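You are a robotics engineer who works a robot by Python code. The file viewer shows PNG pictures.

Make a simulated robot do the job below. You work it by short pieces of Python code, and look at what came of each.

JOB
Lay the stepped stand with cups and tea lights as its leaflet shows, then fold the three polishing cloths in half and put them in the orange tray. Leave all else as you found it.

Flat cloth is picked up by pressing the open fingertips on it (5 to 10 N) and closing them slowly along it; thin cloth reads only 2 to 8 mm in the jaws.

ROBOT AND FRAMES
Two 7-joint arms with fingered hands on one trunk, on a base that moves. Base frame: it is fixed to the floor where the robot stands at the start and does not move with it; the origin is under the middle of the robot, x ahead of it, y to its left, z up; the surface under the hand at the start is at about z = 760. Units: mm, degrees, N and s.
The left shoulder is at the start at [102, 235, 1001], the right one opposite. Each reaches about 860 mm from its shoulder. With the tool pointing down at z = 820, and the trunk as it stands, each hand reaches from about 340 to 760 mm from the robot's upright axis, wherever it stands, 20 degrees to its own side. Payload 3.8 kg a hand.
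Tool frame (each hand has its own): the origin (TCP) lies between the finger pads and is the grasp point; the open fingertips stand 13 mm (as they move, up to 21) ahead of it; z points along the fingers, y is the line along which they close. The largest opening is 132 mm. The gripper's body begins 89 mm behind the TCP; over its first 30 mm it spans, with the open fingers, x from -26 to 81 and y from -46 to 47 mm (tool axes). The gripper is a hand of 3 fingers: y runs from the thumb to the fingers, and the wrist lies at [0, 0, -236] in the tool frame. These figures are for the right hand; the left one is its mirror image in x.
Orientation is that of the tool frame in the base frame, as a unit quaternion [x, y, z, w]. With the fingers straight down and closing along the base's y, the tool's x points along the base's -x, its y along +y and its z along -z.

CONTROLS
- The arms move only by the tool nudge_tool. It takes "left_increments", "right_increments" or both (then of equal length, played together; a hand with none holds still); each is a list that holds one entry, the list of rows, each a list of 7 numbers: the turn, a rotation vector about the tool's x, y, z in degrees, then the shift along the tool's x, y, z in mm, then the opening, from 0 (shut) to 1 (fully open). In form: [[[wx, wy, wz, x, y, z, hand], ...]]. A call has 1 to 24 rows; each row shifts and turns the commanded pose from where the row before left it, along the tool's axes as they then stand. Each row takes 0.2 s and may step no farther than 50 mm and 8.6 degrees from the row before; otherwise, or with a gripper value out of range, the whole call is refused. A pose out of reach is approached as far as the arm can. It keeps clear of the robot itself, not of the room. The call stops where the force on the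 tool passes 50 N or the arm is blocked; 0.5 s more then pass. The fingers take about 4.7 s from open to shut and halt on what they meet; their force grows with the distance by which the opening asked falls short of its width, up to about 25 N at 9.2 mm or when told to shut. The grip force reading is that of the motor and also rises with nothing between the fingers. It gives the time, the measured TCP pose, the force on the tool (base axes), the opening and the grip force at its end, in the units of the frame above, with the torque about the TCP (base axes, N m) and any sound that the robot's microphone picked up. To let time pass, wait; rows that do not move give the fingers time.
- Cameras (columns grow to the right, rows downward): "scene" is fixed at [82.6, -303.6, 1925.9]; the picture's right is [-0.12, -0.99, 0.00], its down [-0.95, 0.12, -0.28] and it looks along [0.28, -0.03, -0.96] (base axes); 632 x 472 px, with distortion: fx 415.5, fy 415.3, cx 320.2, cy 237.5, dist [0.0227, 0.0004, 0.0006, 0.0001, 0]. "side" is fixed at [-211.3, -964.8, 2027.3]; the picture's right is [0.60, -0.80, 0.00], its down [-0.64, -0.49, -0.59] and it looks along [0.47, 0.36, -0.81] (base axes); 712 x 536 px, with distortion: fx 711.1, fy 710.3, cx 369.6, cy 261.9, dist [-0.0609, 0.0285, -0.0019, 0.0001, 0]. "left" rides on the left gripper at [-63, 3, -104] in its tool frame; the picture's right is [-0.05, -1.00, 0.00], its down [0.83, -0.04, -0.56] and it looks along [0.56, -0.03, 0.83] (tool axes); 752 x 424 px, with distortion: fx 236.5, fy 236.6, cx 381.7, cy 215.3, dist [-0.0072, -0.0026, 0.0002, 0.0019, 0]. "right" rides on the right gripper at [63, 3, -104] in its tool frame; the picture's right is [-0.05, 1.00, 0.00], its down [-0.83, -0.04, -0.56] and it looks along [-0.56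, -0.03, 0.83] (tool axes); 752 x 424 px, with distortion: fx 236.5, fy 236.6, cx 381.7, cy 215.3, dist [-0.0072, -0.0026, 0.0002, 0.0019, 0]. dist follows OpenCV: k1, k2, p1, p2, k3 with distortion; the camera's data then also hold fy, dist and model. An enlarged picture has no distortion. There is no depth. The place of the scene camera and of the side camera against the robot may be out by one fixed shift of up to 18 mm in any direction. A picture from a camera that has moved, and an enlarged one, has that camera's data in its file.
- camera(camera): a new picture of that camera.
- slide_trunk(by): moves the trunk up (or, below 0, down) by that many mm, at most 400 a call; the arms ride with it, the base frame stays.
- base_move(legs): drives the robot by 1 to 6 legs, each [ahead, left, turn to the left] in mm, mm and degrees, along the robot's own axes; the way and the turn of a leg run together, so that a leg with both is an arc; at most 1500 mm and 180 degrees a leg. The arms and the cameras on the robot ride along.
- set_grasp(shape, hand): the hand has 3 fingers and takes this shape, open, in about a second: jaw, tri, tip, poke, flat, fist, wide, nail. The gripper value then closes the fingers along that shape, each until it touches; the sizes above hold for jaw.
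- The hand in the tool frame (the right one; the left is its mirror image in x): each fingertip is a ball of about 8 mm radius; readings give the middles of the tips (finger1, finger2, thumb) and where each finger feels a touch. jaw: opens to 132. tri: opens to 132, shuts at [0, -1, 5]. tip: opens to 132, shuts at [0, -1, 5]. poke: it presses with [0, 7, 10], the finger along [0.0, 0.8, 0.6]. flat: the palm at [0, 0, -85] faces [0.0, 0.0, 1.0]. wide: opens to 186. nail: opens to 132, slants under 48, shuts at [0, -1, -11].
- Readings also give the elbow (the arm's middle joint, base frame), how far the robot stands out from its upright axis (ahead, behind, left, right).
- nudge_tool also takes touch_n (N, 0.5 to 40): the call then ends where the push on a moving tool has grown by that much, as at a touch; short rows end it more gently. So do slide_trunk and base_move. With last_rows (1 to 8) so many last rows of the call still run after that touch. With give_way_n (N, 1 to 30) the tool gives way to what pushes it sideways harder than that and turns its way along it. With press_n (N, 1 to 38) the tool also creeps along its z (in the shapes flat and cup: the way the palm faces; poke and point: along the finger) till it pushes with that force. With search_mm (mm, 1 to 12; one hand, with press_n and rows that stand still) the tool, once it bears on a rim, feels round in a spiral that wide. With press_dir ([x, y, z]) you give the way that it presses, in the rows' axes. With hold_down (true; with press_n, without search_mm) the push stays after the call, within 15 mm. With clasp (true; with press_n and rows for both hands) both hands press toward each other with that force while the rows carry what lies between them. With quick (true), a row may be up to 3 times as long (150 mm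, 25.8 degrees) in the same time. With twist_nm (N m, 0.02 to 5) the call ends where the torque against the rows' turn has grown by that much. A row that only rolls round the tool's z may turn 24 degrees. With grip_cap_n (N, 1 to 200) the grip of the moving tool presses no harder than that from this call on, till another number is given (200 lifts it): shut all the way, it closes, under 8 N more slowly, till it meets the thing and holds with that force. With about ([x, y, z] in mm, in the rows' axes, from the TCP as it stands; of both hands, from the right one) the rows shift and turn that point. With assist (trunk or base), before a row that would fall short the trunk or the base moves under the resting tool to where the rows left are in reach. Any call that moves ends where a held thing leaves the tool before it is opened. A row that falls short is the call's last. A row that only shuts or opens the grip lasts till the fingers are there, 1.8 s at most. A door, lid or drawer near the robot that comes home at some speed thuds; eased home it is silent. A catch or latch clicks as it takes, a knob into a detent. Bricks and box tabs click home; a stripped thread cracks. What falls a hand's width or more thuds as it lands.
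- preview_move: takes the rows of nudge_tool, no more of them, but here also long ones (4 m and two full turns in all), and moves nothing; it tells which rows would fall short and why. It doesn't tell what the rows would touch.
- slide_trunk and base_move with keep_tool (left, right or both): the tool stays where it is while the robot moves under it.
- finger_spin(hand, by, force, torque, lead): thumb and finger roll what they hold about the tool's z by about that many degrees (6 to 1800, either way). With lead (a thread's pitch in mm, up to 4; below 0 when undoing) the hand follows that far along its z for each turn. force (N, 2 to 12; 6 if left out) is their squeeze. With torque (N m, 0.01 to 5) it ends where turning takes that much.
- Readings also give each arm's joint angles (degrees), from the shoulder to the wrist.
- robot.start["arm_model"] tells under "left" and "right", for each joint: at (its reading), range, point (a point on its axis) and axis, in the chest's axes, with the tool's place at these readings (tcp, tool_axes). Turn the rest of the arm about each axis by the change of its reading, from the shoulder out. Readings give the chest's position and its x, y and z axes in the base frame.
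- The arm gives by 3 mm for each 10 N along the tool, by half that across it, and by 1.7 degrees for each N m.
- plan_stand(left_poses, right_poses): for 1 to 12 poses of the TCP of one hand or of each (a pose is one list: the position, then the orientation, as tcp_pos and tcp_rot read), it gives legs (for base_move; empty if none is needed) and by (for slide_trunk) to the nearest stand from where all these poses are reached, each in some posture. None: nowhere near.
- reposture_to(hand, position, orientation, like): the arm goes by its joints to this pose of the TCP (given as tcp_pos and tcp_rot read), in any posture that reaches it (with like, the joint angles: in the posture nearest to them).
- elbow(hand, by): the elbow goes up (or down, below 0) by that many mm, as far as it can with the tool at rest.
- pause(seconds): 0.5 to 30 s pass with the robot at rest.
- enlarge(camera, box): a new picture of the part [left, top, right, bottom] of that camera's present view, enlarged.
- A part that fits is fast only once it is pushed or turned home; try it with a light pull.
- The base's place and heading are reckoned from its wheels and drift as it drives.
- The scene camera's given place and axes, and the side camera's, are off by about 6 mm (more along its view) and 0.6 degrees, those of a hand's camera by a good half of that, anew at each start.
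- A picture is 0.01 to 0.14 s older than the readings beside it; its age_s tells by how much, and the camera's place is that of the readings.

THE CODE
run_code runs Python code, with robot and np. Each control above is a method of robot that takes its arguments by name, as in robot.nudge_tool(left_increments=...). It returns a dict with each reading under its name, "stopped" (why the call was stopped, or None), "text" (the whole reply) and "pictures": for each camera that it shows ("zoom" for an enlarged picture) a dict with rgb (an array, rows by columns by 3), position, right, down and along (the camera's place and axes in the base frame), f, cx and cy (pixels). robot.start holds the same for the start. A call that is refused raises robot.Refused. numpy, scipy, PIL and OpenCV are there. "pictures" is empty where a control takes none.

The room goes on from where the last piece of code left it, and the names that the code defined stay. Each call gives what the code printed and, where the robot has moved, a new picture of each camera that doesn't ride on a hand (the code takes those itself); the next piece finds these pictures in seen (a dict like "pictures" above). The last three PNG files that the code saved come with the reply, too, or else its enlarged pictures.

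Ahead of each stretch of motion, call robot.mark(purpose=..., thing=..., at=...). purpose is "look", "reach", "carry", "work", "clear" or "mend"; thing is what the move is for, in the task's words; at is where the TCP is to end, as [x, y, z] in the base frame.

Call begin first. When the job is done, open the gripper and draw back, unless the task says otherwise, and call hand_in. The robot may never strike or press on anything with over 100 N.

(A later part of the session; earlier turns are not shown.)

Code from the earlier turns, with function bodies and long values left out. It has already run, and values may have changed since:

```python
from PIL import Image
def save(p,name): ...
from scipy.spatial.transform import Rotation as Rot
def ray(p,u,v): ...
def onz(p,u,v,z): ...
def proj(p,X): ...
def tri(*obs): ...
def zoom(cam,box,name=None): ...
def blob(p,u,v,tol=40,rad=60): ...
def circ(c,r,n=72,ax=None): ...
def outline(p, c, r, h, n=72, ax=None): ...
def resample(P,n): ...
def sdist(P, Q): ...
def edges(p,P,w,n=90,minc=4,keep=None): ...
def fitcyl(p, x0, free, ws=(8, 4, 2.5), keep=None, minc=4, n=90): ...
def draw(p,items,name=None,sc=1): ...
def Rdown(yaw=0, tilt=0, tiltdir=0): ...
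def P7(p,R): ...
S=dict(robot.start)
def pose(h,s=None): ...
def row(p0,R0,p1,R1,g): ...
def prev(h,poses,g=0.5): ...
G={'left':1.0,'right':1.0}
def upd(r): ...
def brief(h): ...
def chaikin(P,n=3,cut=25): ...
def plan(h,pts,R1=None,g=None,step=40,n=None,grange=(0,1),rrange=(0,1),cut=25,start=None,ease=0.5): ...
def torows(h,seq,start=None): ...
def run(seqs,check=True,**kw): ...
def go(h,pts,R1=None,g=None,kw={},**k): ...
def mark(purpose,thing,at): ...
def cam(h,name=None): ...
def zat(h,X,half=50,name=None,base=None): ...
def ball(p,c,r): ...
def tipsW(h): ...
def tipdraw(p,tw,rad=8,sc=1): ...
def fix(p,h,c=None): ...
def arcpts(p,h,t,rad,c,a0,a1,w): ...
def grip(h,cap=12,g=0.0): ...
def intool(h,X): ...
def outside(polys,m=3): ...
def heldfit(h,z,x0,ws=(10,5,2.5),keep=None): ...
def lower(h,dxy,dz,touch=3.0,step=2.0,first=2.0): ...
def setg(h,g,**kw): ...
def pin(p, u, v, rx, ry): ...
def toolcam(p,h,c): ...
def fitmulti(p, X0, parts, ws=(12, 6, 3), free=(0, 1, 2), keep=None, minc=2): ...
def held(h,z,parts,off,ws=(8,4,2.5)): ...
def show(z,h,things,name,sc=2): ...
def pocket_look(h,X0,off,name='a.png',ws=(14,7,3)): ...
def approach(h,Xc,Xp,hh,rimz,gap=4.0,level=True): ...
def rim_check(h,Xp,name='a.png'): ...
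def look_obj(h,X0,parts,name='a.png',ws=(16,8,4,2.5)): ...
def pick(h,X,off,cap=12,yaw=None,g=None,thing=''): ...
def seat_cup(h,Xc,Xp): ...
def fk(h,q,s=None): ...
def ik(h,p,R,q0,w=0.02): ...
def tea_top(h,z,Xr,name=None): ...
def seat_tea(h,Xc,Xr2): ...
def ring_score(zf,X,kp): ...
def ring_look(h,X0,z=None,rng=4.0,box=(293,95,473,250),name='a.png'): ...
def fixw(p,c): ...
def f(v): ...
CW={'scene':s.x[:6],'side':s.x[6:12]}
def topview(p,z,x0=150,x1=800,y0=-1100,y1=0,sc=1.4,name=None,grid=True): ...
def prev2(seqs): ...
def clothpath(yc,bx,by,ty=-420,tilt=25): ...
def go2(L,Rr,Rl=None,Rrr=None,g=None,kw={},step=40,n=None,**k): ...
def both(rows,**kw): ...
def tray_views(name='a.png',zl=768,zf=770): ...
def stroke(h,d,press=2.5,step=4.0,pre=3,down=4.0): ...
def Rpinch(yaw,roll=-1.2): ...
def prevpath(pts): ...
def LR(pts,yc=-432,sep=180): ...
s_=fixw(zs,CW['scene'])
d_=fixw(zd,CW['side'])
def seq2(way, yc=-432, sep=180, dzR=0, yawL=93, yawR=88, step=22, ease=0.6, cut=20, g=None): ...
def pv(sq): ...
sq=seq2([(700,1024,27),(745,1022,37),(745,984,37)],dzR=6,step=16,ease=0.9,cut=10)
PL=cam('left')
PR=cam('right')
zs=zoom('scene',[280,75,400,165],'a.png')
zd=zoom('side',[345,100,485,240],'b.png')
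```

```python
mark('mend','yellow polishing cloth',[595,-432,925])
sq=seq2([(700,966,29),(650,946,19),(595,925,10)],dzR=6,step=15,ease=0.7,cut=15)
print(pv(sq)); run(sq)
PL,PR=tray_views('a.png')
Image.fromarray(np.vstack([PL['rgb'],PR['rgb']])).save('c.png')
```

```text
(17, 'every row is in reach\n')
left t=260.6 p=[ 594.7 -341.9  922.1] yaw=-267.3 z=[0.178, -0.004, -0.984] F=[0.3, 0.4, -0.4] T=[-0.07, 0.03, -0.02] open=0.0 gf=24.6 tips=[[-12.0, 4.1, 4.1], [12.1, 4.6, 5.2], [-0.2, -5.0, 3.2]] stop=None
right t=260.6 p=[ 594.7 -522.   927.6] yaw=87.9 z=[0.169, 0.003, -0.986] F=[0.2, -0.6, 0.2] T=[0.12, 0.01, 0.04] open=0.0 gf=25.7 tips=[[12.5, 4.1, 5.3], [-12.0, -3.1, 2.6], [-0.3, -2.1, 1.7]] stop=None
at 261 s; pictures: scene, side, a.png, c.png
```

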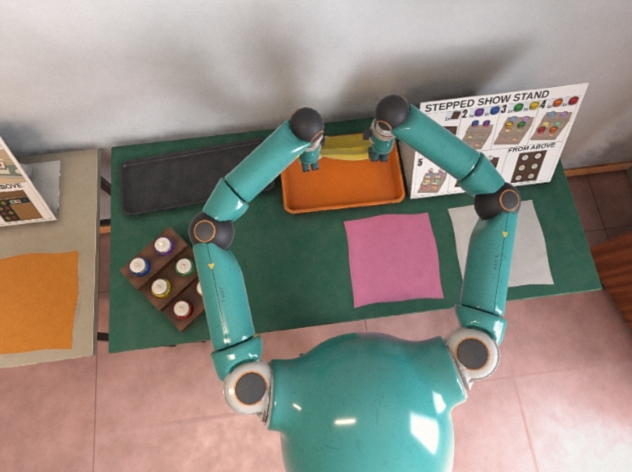

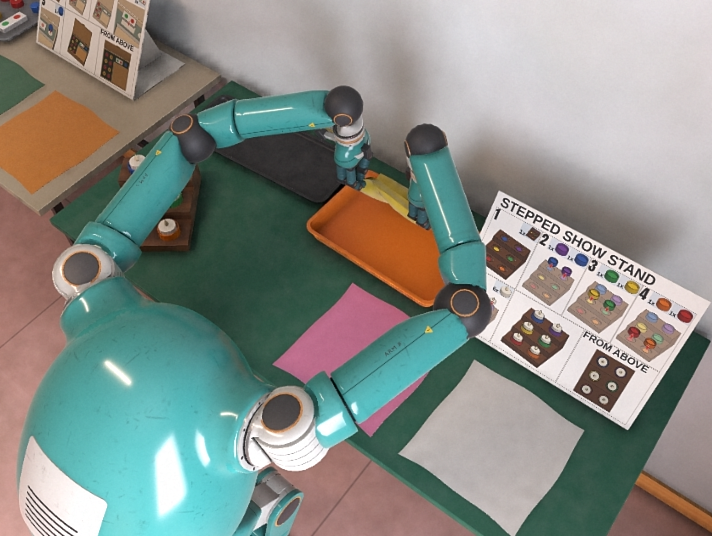

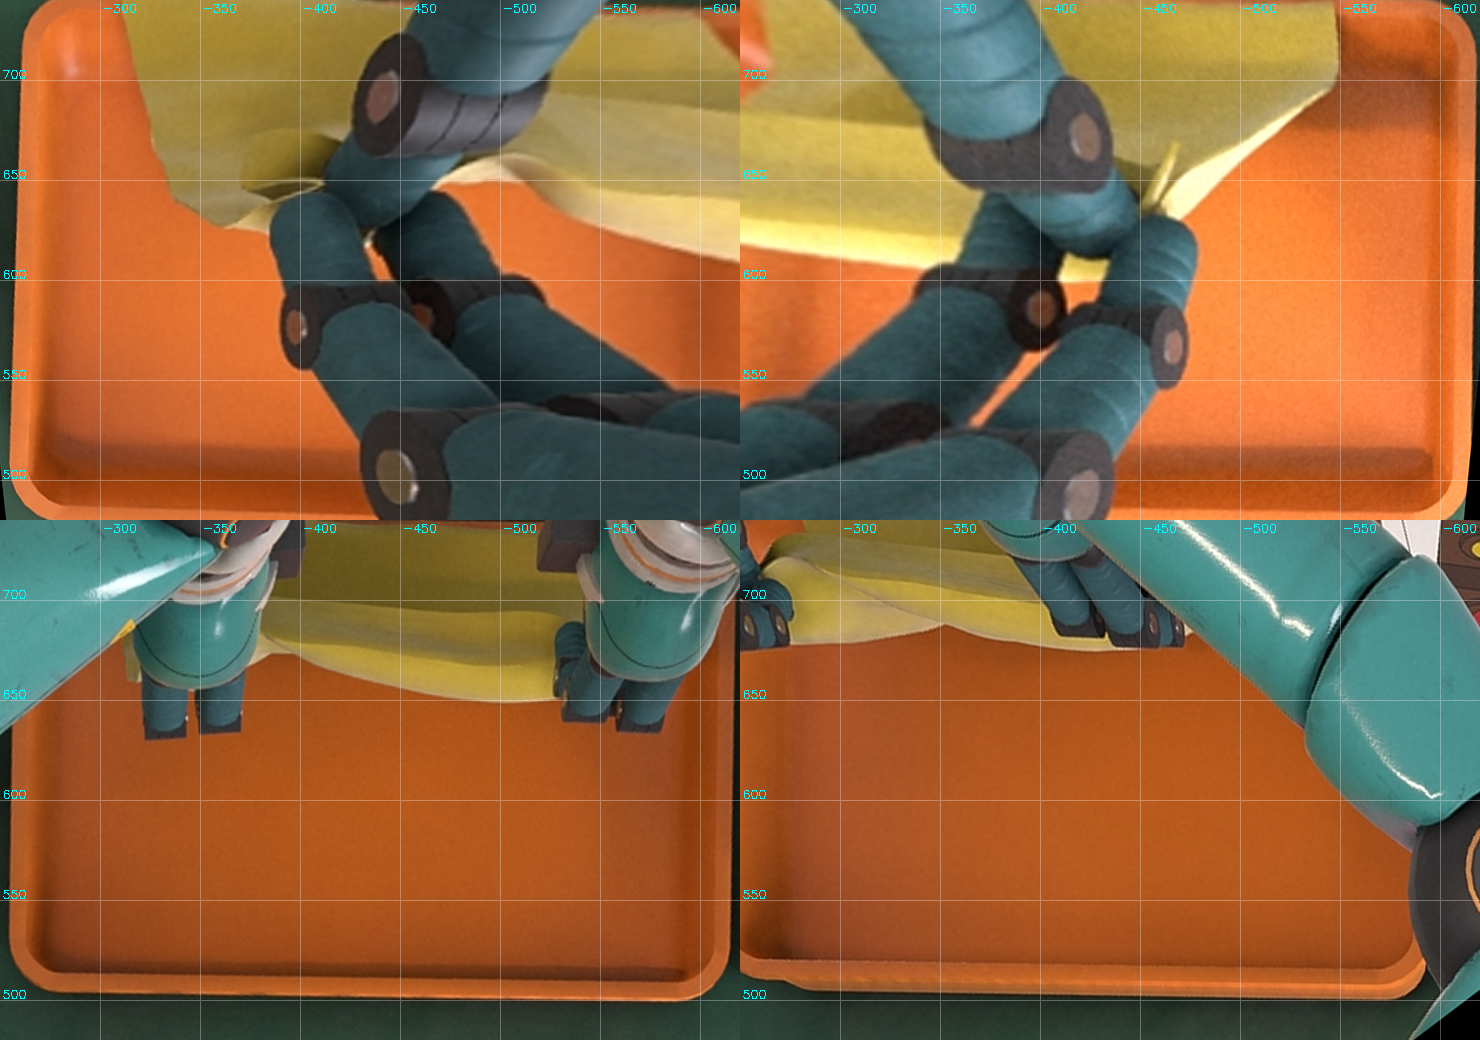

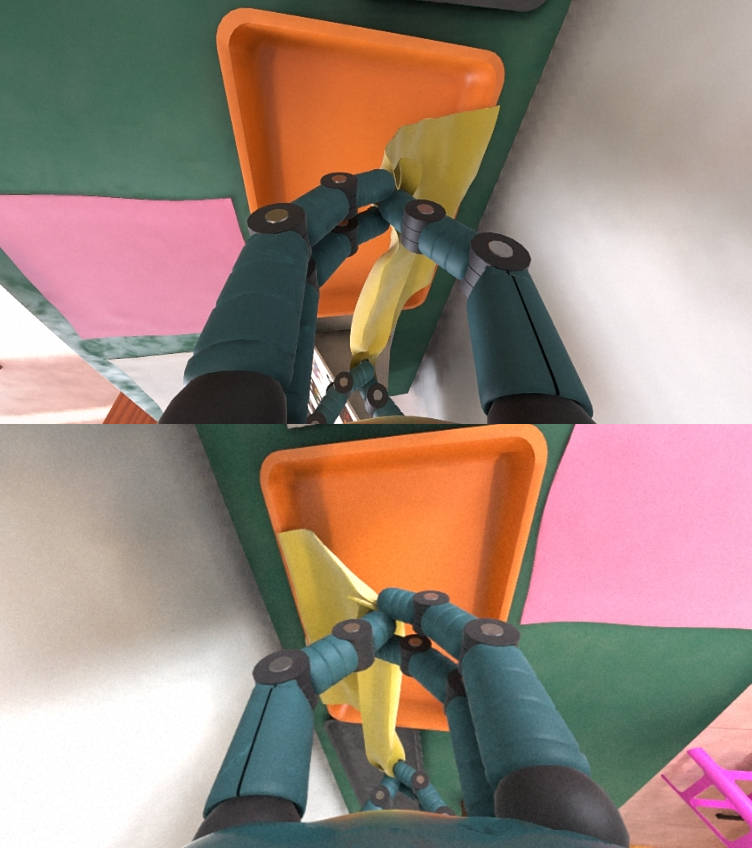

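```python
print(brief('left')); print(brief('right')); print(G)
PL=cam('left'); PR=cam('right')
print(PL['position'],PR['position'])
Image.fromarray(np.vstack([PL['rgb'],PR['rgb']])).save('c.png')
```

```text
left t=260.6 p=[ 594.7 -341.9  922.1] yaw=-267.3 z=[0.178, -0.004, -0.984] F=[0.3, 0.4, -0.4] T=[-0.07, 0.03, -0.02] open=0.0 gf=24.6 tips=[[-12.0, 4.1, 4.1], [12.1, 4.6, 5.2], [-0.2, -5.0, 3.2]] stop=None
right t=260.6 p=[ 594.7 -522.   927.6] yaw=87.9 z=[0.169, 0.003, -0.986] F=[0.2, -0.6, 0.2] T=[0.12, 0.01, 0.04] open=0.0 gf=25.7 tips=[[12.5, 4.1, 5.3], [-12.0, -3.1, 2.6], [-0.3, -2.1, 1.7]] stop=None
{'left': 0.0, 'right': 0.0}
[ 570.7 -278.5 1023. ] [ 571.  -583.5 1027.9]
at 261 s; pictures: c.png
```

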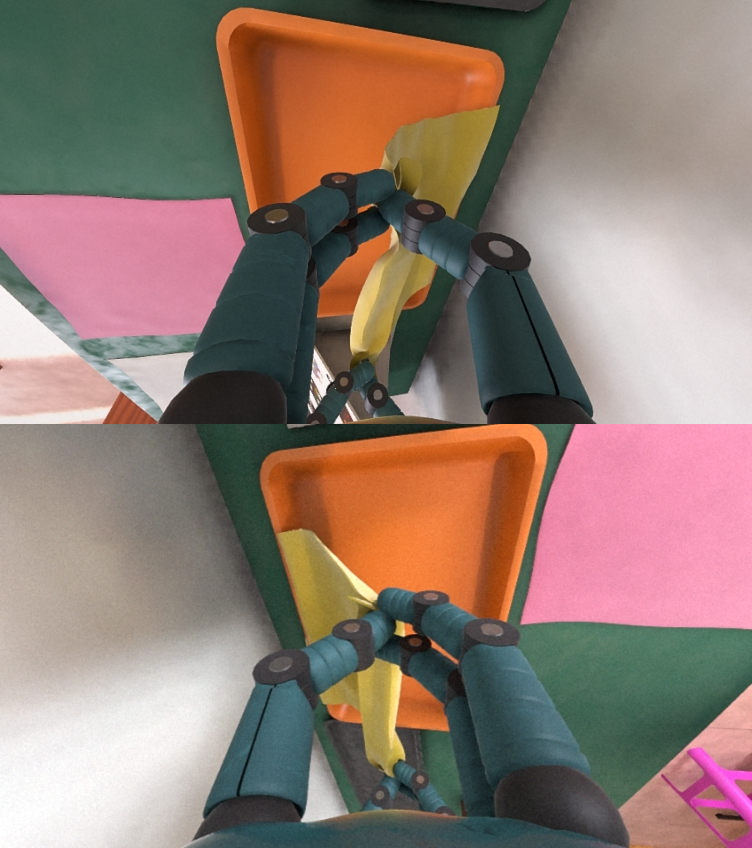

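```python
mark('mend','yellow polishing cloth',[562,-432,912])
sq=seq2([(562,912,4)],dzR=6,step=9,ease=0.7,cut=15)
run(sq)
PL,PR=tray_views('a.png')
Image.fromarray(np.vstack([PL['rgb'],PR['rgb']])).save('c.png')
```

```text
left t=262.9 p=[ 562.6 -342.3  908.8] yaw=-266.8 z=[0.065, -0.001, -0.998] F=[0.2, 0.0, 0.4] T=[-0.01, 0.04, -0.01] open=0.0 gf=25.0 tips=[[-12.0, 4.1, 4.1], [12.1, 4.6, 5.2], [-0.2, -5.0, 3.2]] stop=None
right t=262.9 p=[ 562.2 -521.4  915.7] yaw=88.1 z=[0.076, -0.001, -0.997] F=[0.2, -0.2, 0.2] T=[0.05, 0.03, 0.02] open=0.0 gf=25.0 tips=[[12.5, 4.1, 5.3], [-12.0, -3.1, 2.6], [-0.3, -2.1, 1.7]] stop=None
at 263 s; pictures: scene, side, a.png, c.png
```

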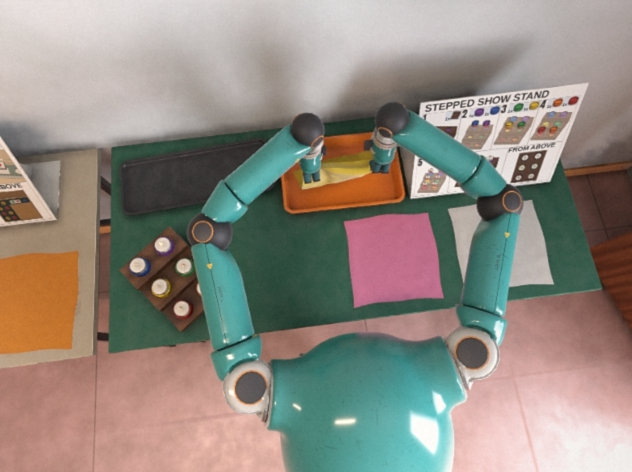

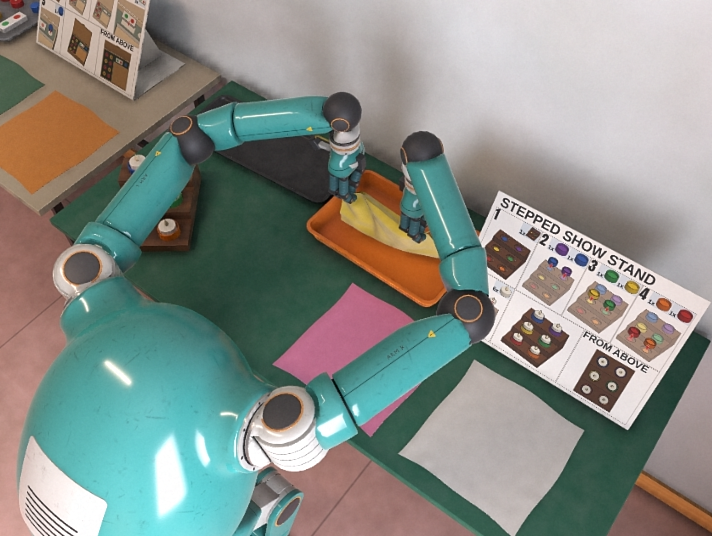

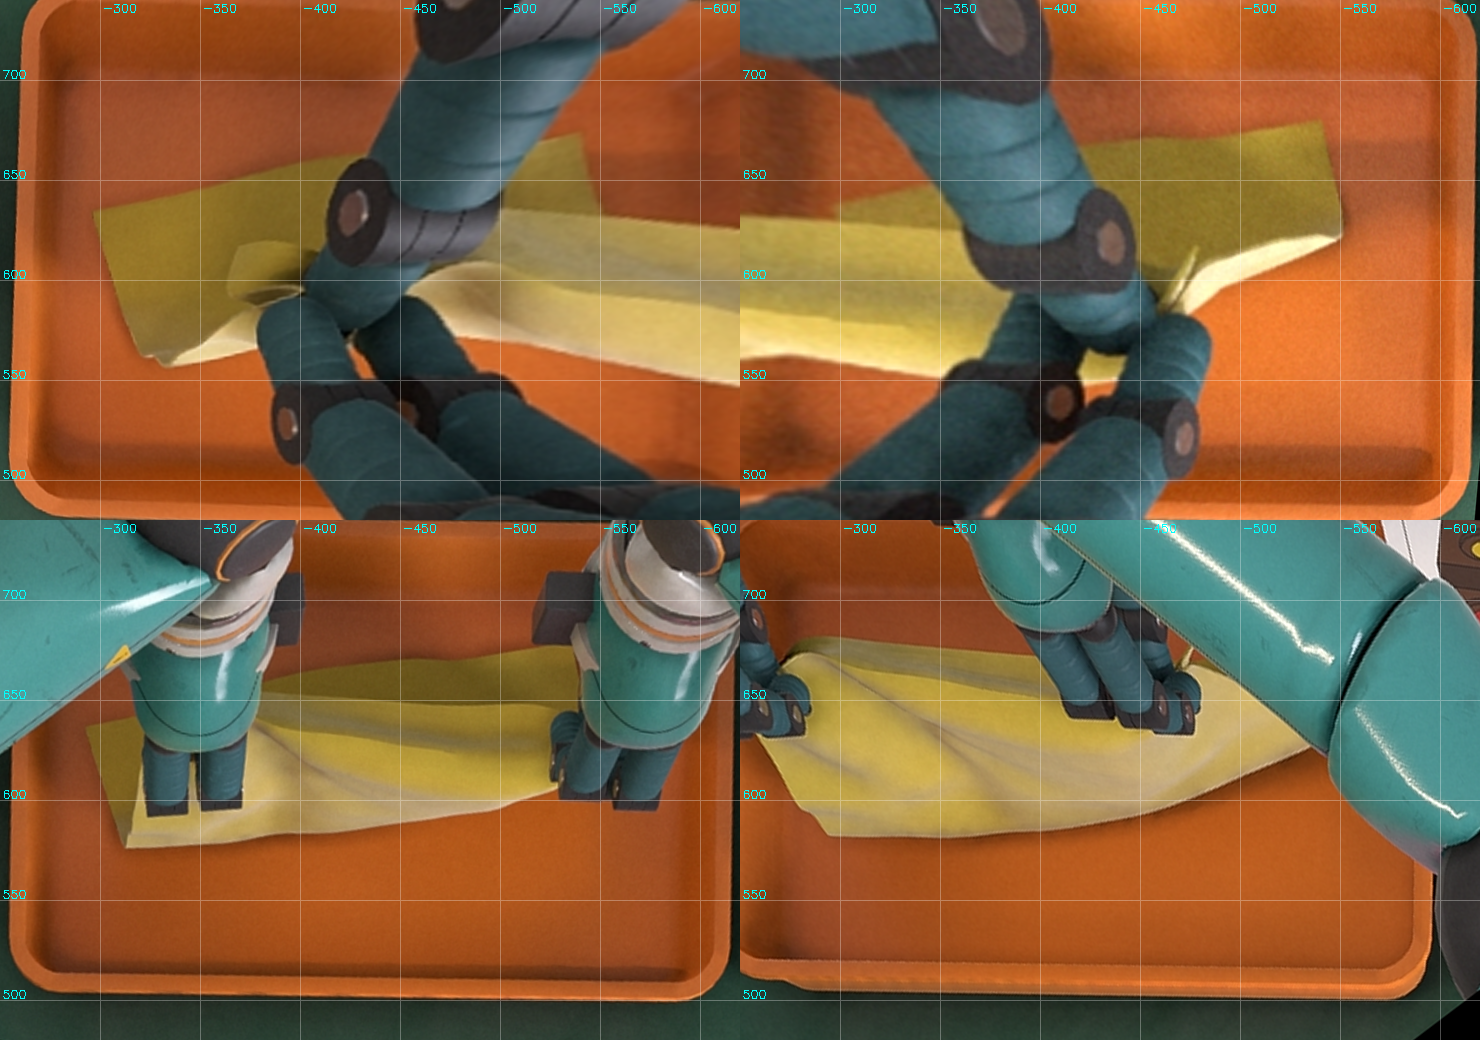

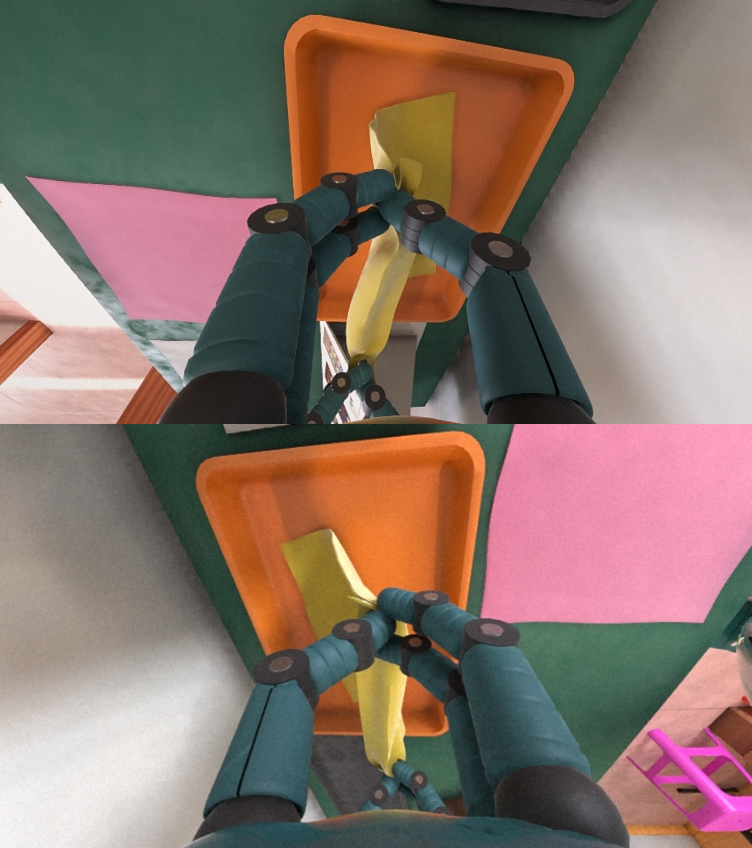

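```python
mark('mend','yellow polishing cloth',[602,-427,792])
L=[np.array([532,-342,868.]),np.array([562,-338,836.]),np.array([586,-335,795.])]
Rr=[np.array([560,-524,872.]),np.array([594,-522,838.]),np.array([616,-518,795.])]
go2(L,Rr,Rdown(102),Rdown(98),step=13,ease=0.6,cut=18)
PL,PR=tray_views('a.png')
Image.fromarray(np.vstack([PL['rgb'],PR['rgb']])).save('c.png')
```

```text
left t=266.4 p=[ 585.6 -335.   794.6] yaw=-257.8 z=[0.004, 0.005, -1.0] F=[0.0, -0.1, 0.2] T=[-0.04, -0.02, -0.02] open=0.0 gf=24.5 tips=[[-12.0, 4.1, 4.1], [12.1, 4.6, 5.2], [-0.2, -5.0, 3.2]] stop=None
right t=266.4 p=[ 615.9 -518.4  794. ] yaw=-262.3 z=[0.001, 0.004, -1.0] F=[-0.1, -0.1, 0.0] T=[0.07, -0.01, 0.02] open=0.0 gf=24.7 tips=[[12.5, 4.1, 5.3], [-12.0, -3.1, 2.6], [-0.3, -2.1, 1.7]] stop=None
at 266 s; pictures: scene, side, a.png, c.png
```

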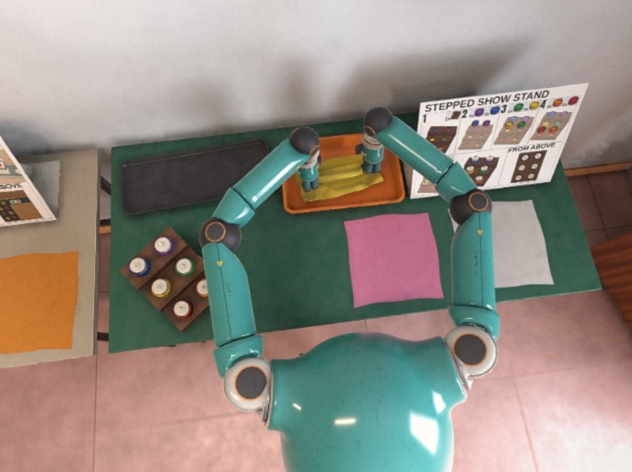

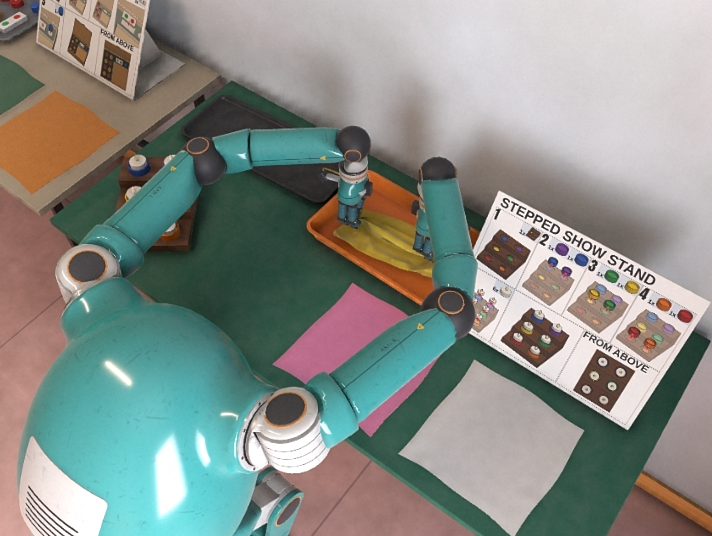

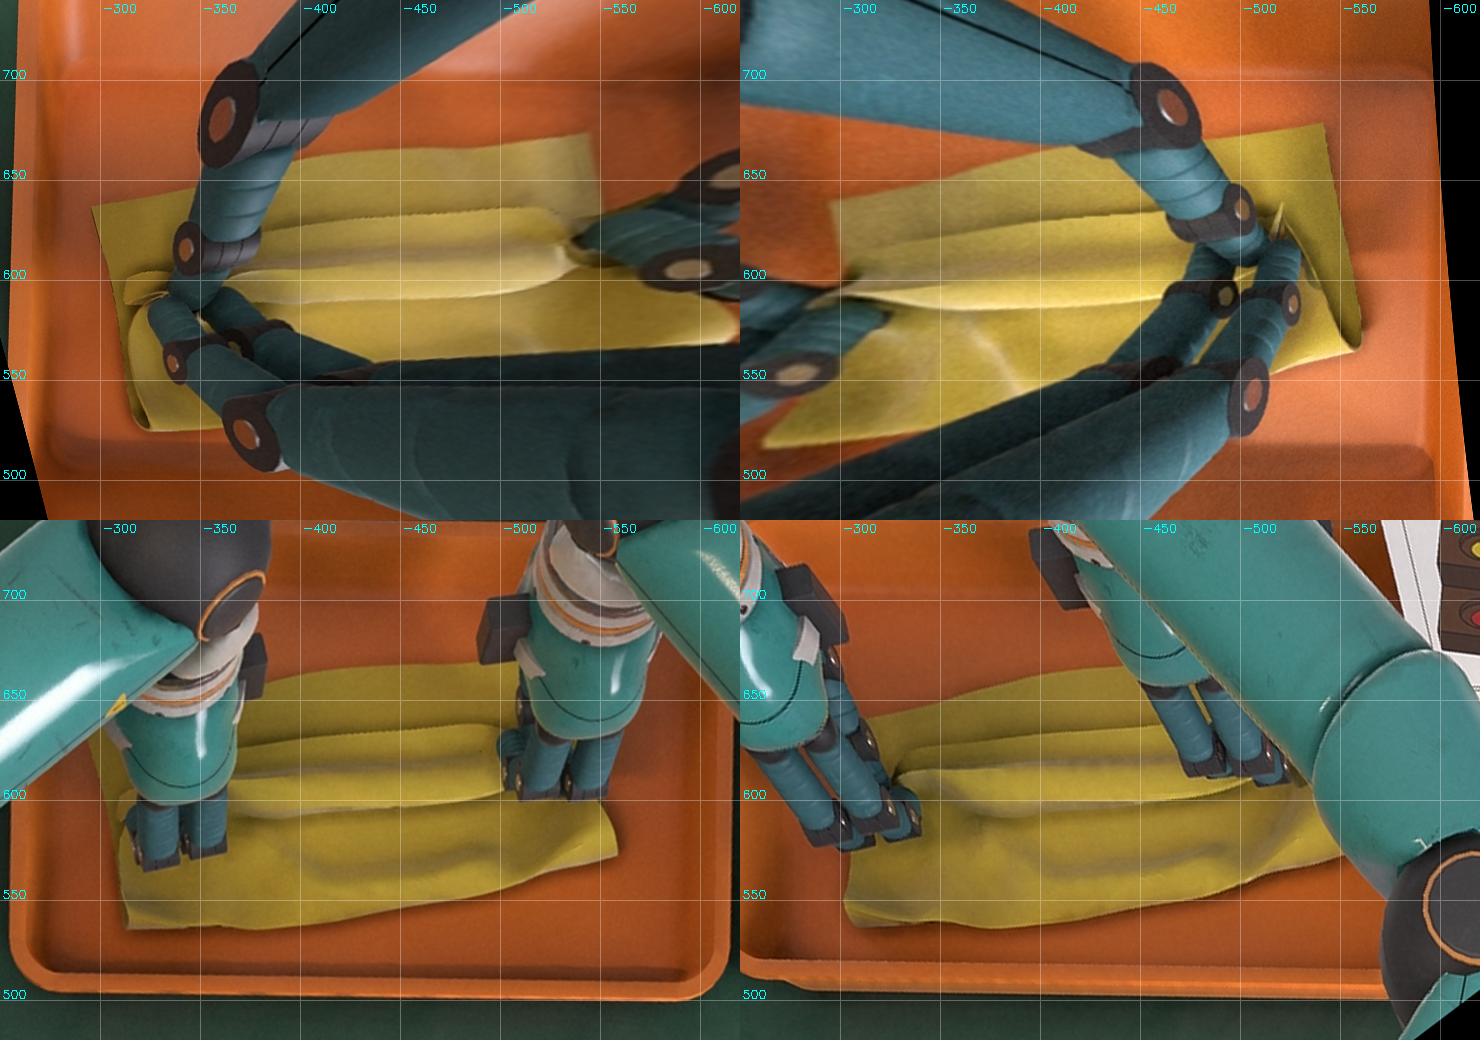

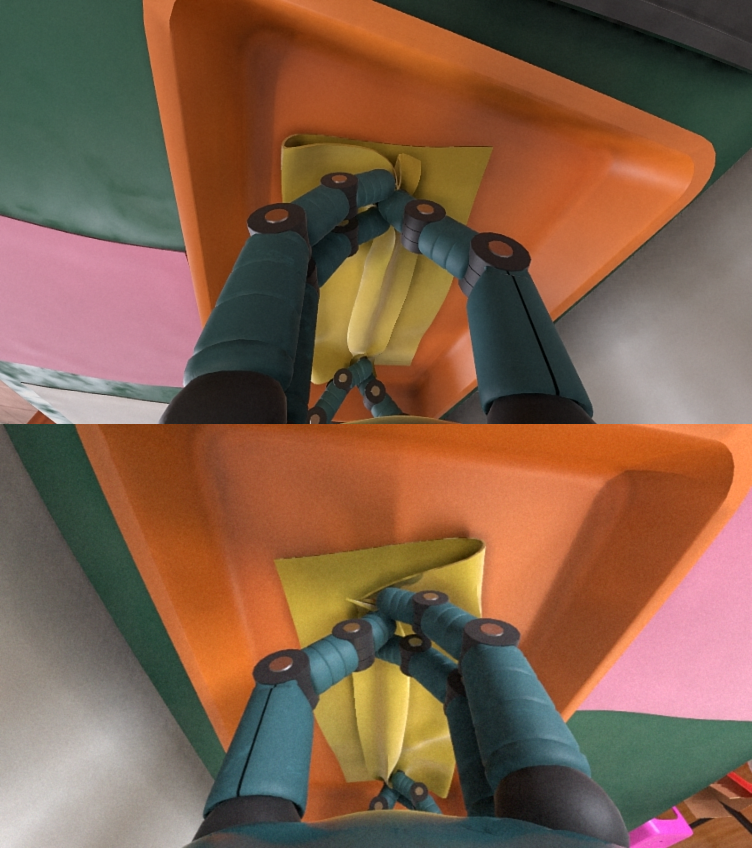

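```python
mark('mend','yellow polishing cloth',[618,-424,785])
both([[-0.3,0,0,0,0,3.5,0]]*2+[[0,0,0,0,0,0,0]]*2,press_n=3)
rows=[[0,0,0,0,0,0,12/132]]+[[0,0,0,0,-2.8,0,(12+5.3*i)/132] for i in range(1,7)]+[[0,0,0,0,0,0,43.8/132]]
both(rows,press_n=3)
PL,PR=tray_views('a.png')
Image.fromarray(np.vstack([PL['rgb'],PR['rgb']])).save('c.png')
```

```text
left t=267.5 p=[ 585.8 -335.   786.1] yaw=-257.9 z=[-0.004, -0.002, -1.0] F=[0.5, 0.3, 3.3] T=[-0.04, 0.08, -0.02] open=0.0 gf=25.1 tips=[[-12.0, 4.1, 4.1], [12.1, 4.6, 5.2], [-0.2, -5.0, 3.2]] stop=None None
right t=267.5 p=[ 615.1 -517.4  785. ] yaw=-262.3 z=[-0.008, -0.003, -1.0] F=[0.2, -0.2, 1.4] T=[0.09, 0.0, 0.01] open=0.0 gf=25.2 tips=[[12.5, 4.1, 5.3], [-12.0, -3.1, 2.6], [-0.3, -2.1, 1.7]] stop=None None
left t=270.4 p=[ 601.8 -331.   783.4] yaw=-257.9 z=[-0.007, -0.002, -1.0] F=[-0.3, 0.1, 1.6] T=[-0.04, 0.04, -0.01] open=32.2 gf=0.1 tips=[[-12.0, 22.6, 3.5], [11.2, 17.4, 3.5], [-0.1, -20.2, 2.5]] stop=None None
right t=270.4 p=[ 631.9 -516.   781.9] yaw=-262.3 z=[-0.018, -0.003, -1.0] F=[0.6, -0.3, 1.1] T=[0.09, 0.09, 0.01] open=32.5 gf=0.1 tips=[[11.7, 20.3, 3.1], [-13.5, 22.4, 3.0], [0.5, -15.7, -0.4]] stop=None None
at 271 s; pictures: scene, side, a.png, c.png
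```

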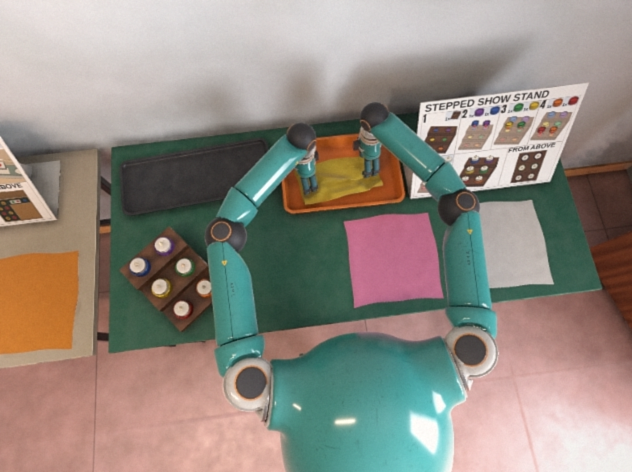

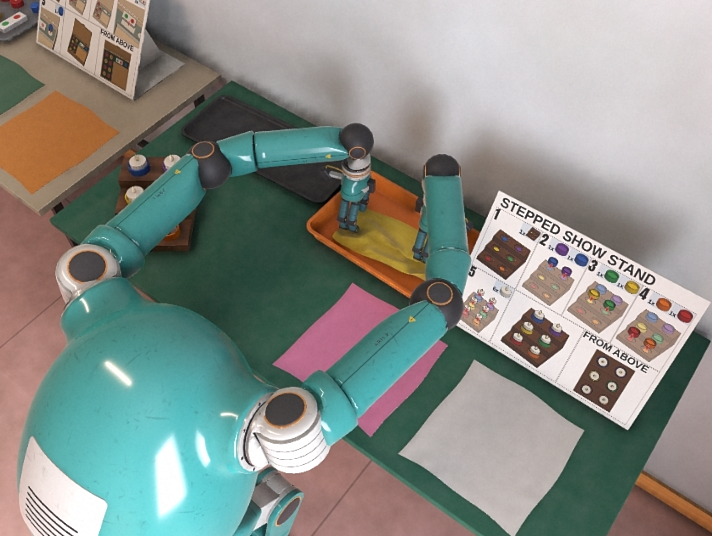

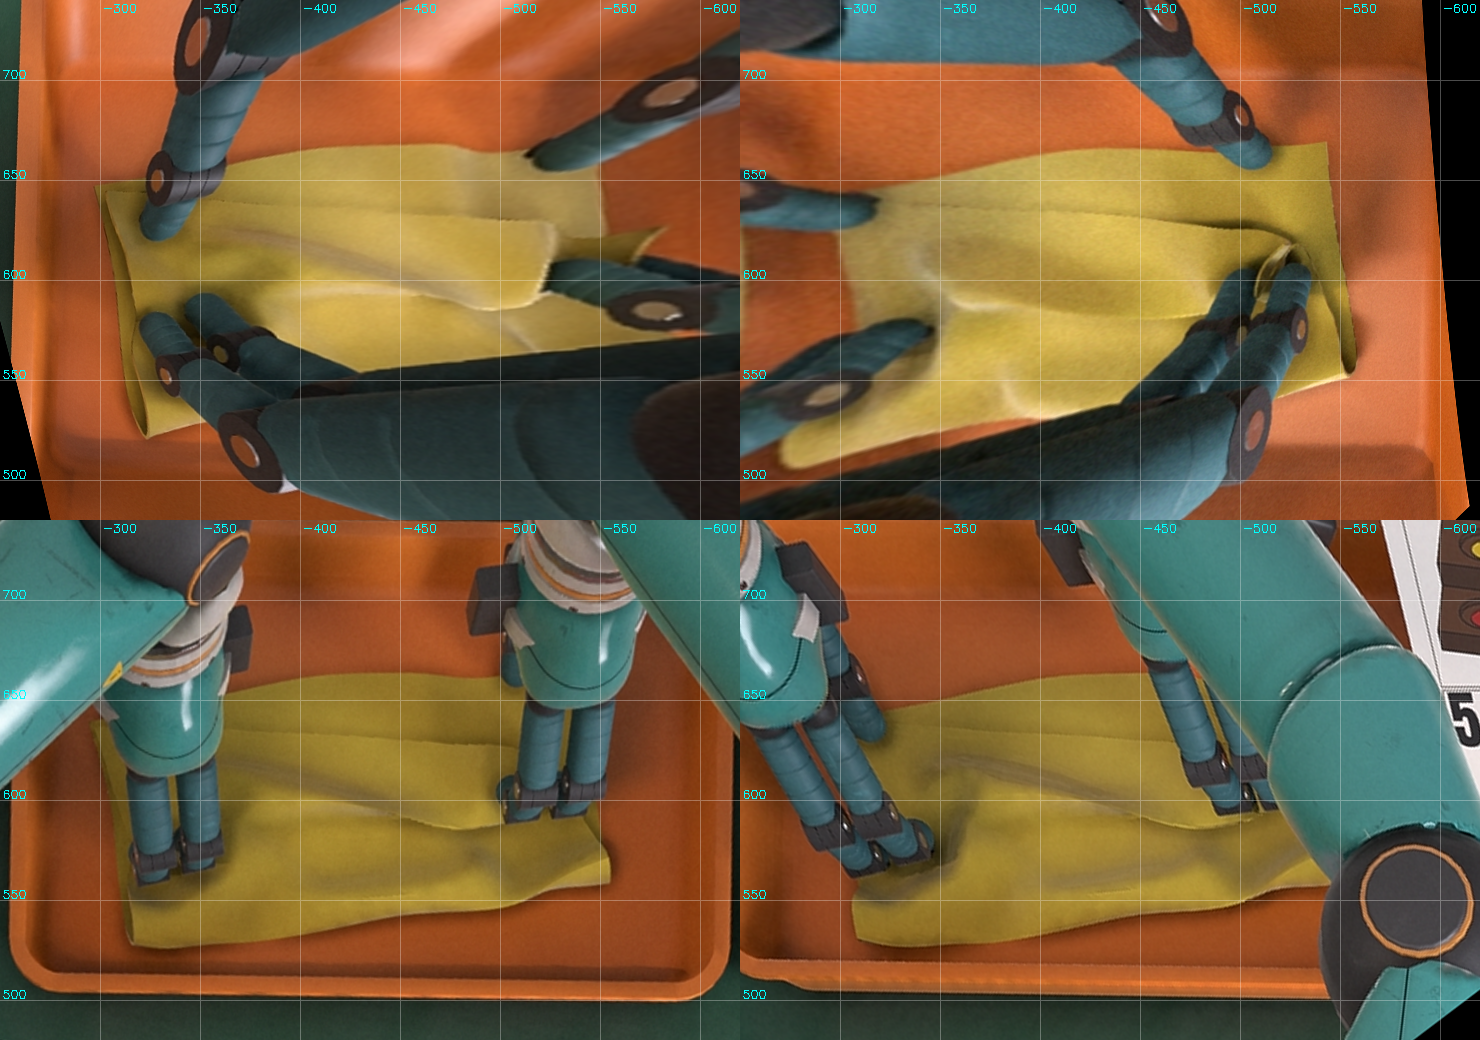

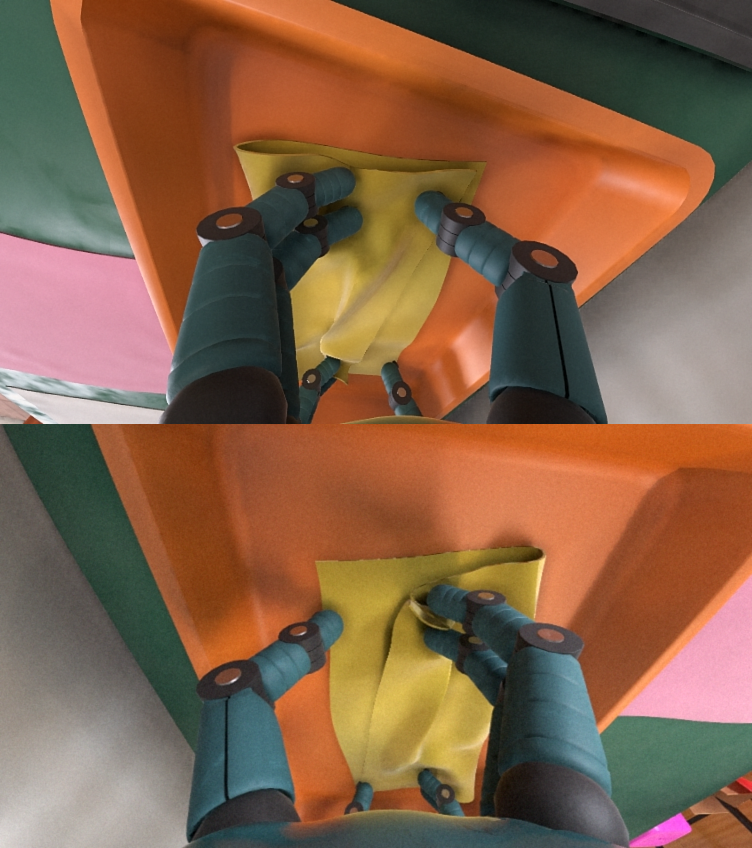

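```python
z=zoom('right',[330,110,560,260],'a.png')
z=zoom('left',[280,310,420,410],'b.png')
z=zoom('scene',[335,145,400,195],'c.png')
```

```text
at 271 s; pictures: a.png, b.png, c.png
```

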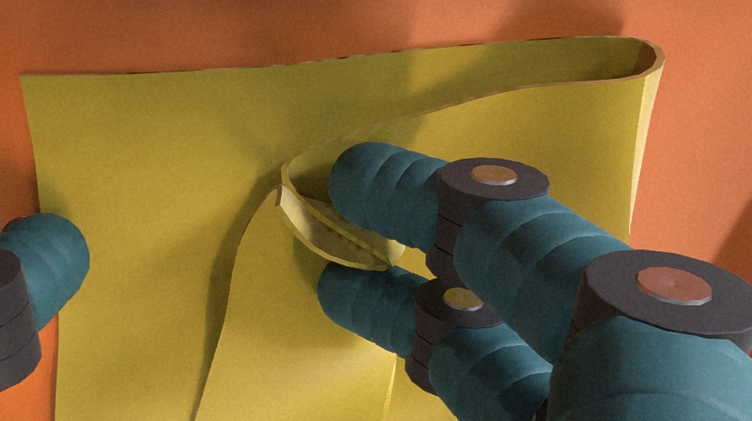

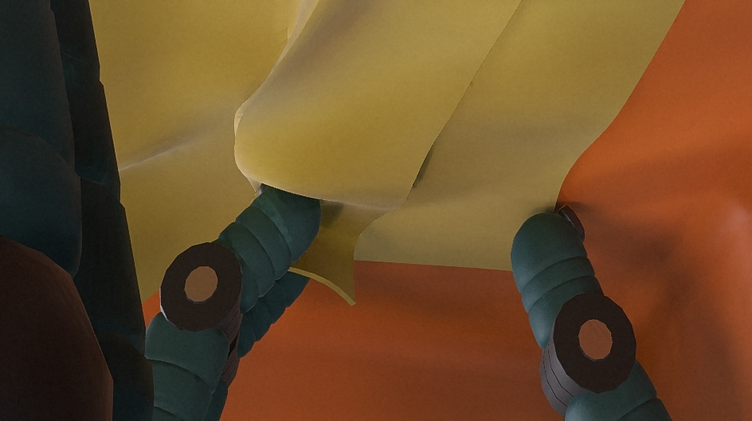

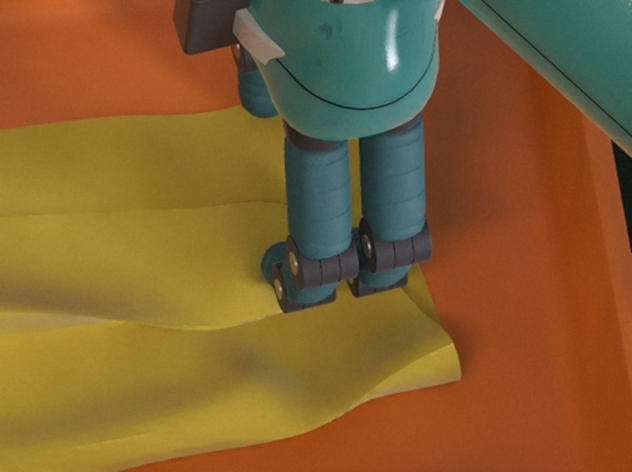

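```python
upd(robot.pause(seconds=0.5)); print(brief('right'))
p,R=pose('right'); tips=np.array(S['right_fingertips']); F0=p+R.apply((tips[0]+tips[1])/2); print('F0',F0,'thumb',p+R.apply(tips[2]))
seq=[]
N=12
for i in range(1,N+1):
    u=i/N
    Fx=F0[0]+ (658-F0[0])*max(0,(i-1)/(N-1)); Fy=F0[1]-6*u; Fz=782.5
    tl=12*min(1,u*1.6); op=43.8-(43.8-22)*u
    Ri=Rdown(97.7-6*u,tl,0)
    seq.append((np.array([Fx,Fy,Fz])-Ri.apply([0,8+op/2,5.2]),Ri,op/132))
print(seq[0][0],seq[-1][0], seq[-1][0]+seq[-1][1].apply([0,-19,4]))
mark('mend','yellow polishing cloth',seq[-1][0])
run({'right':seq})
PL,PR=tray_views('a.png')
z=zoom('right',[290,90,560,260],'b.png')
```

```text
right t=271.8 p=[ 631.9 -515.9  783.5] yaw=-262.3 z=[-0.018, 0.0, -1.0] F=[0.6, -0.2, 2.8] T=[0.04, 0.1, -0.02] open=45.1 gf=0.0 tips=[[11.6, 30.9, 6.8], [-12.7, 30.6, 5.7], [-0.3, -31.7, 4.2]] stop=None
F0 [ 601.2 -519.5  777.8] thumb [ 663.2 -511.4  778.7]
[ 629.9 -516.3  788.5] [ 675.5 -524.9  791.5] [ 694.9 -524.3  791.6]
right t=274.7 p=[ 675.2 -524.9  790.3] yaw=-268.2 z=[0.212, -0.001, -0.977] F=[-0.2, -0.4, 0.4] T=[0.07, -0.01, 0.01] open=22.1 gf=0.0 tips=[[11.8, 18.3, 4.5], [-12.1, 20.3, 4.2], [0.0, -18.5, 4.0]] stop=None
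at 275 s; pictures: scene, side, a.png, b.png
```

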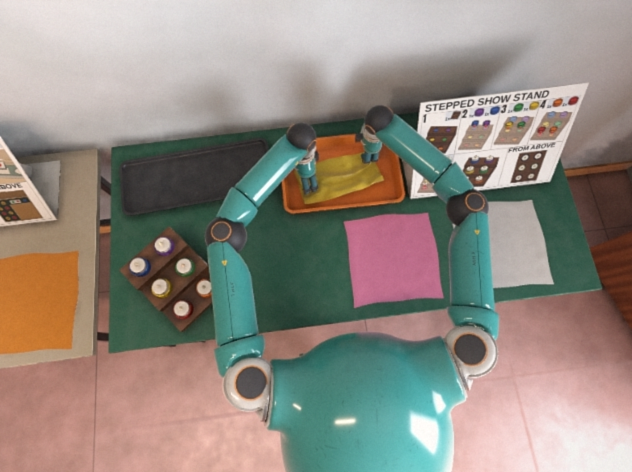

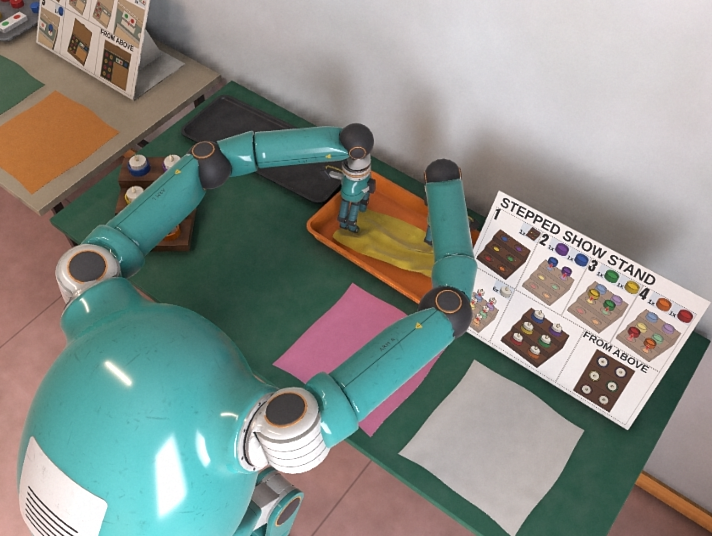

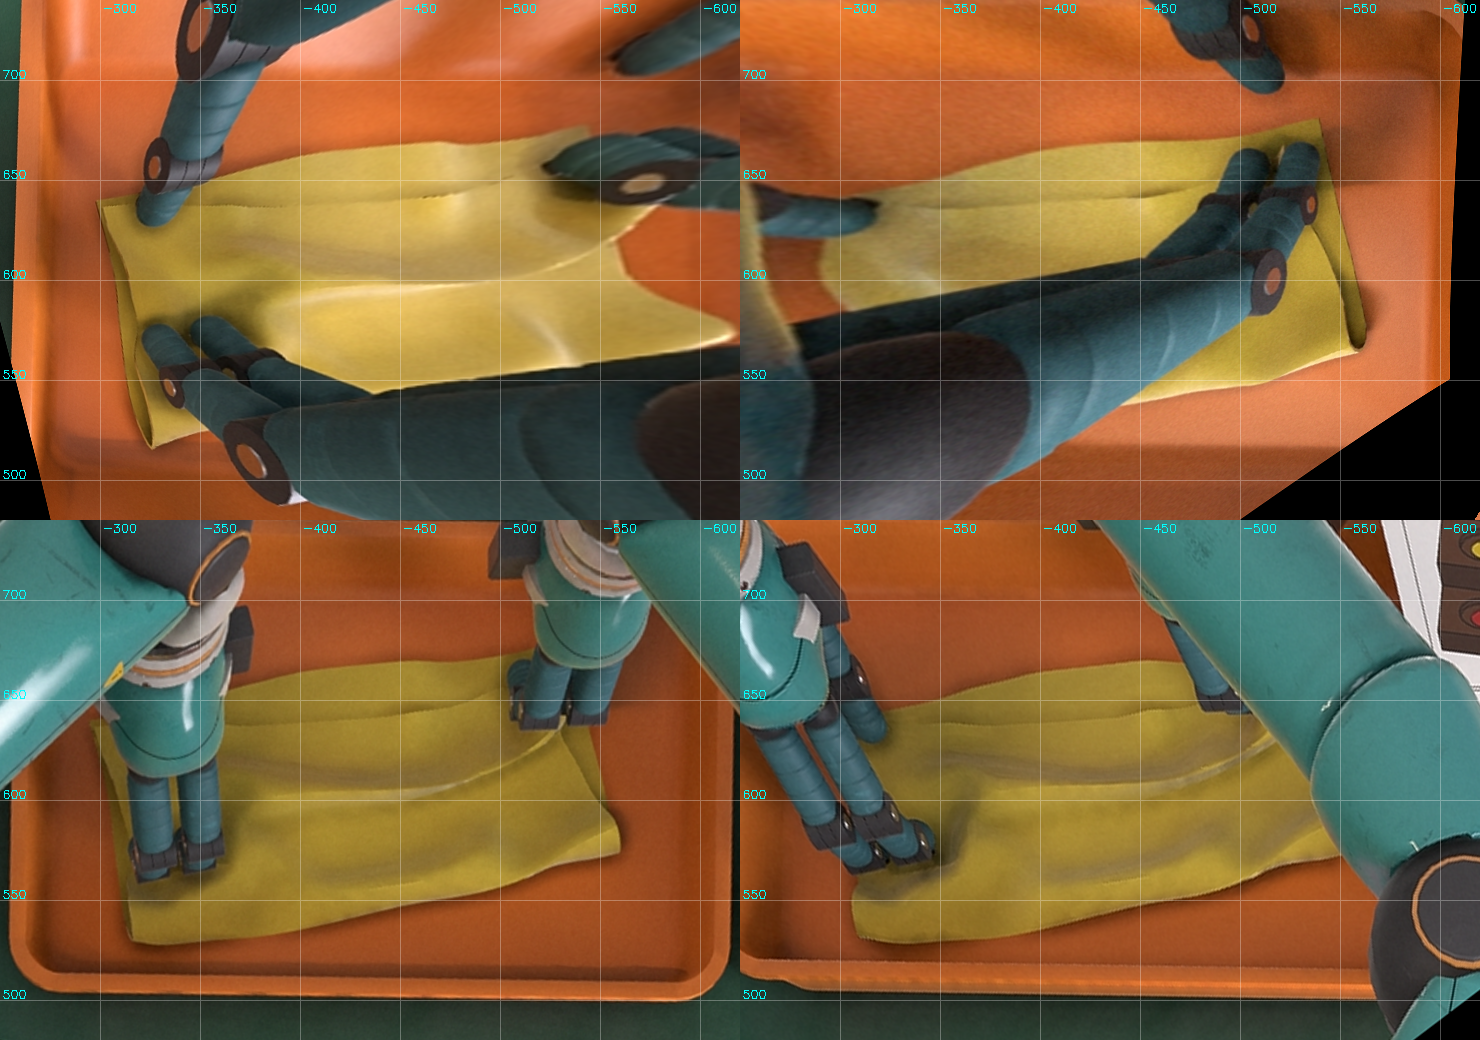

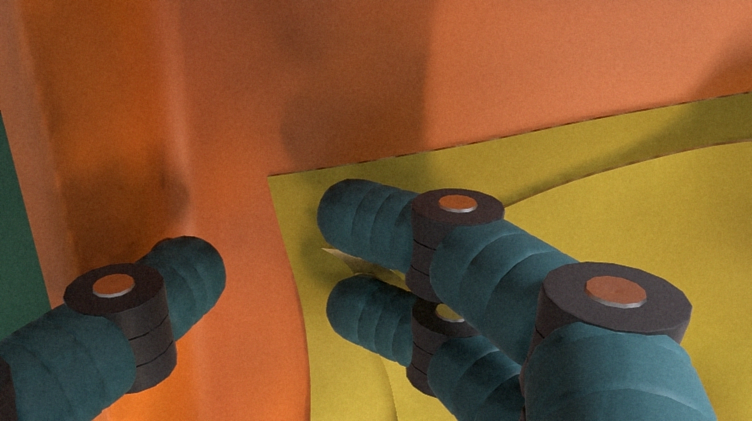

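```python
seq=[]
N=4
for i in range(1,N+1):
    u=i/N; op=22-10*u; Ri=Rdown(91.7,12+3*u,0)
    seq.append((np.array([658+12*u,-525.3-9*u,782.0])-Ri.apply([0,8+op/2,5.2]),Ri,op/132))
mark('mend','yellow polishing cloth',seq[-1][0])
run({'right':seq})
mark('clear','yellow polishing cloth',[630,-424,850])
pl=pose('left')[0]; pr=pose('right')[0]
sq={'left':plan('left',[pl+[0,0,25],np.array([585,-331,850.])],Rdown(95),n=6,ease=0.9,cut=10),
    'right':plan('right',[pr+[0,0,25],np.array([655,-522,850.])],Rdown(90,8,0),n=6,ease=0.9,cut=10)}
run(sq)
PL,PR=tray_views('a.png')
Image.fromarray(np.vstack([PL['rgb'],PR['rgb']])).save('c.png')
```

```text
right t=276.0 p=[ 682.1 -533.9  790.7] yaw=-268.2 z=[0.263, 0.004, -0.965] F=[0.0, -0.2, 0.3] T=[0.04, 0.01, 0.01] open=14.8 gf=3.9 tips=[[12.0, 13.0, 4.9], [-12.4, 12.1, 4.5], [-0.2, -13.1, 2.7]] stop=None
left t=277.7 p=[ 585.4 -331.4  849. ] yaw=-265.4 z=[-0.001, 0.001, -1.0] F=[0.8, 0.4, -0.1] T=[-0.07, 0.13, -0.02] open=43.1 gf=0.2 tips=[[-12.7, 30.8, 4.7], [11.5, 30.2, 4.9], [0.0, -30.8, 3.7]] stop=None
right t=277.7 p=[ 656.1 -521.5  849.5] yaw=90.0 z=[0.138, 0.0, -0.99] F=[0.1, -0.7, 0.1] T=[0.11, 0.02, 0.03] open=11.8 gf=0.1 tips=[[12.1, 13.5, 5.3], [-12.8, 14.4, 4.6], [0.5, -14.9, 4.3]] stop=None
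at 278 s; pictures: scene, side, a.png, c.png
```

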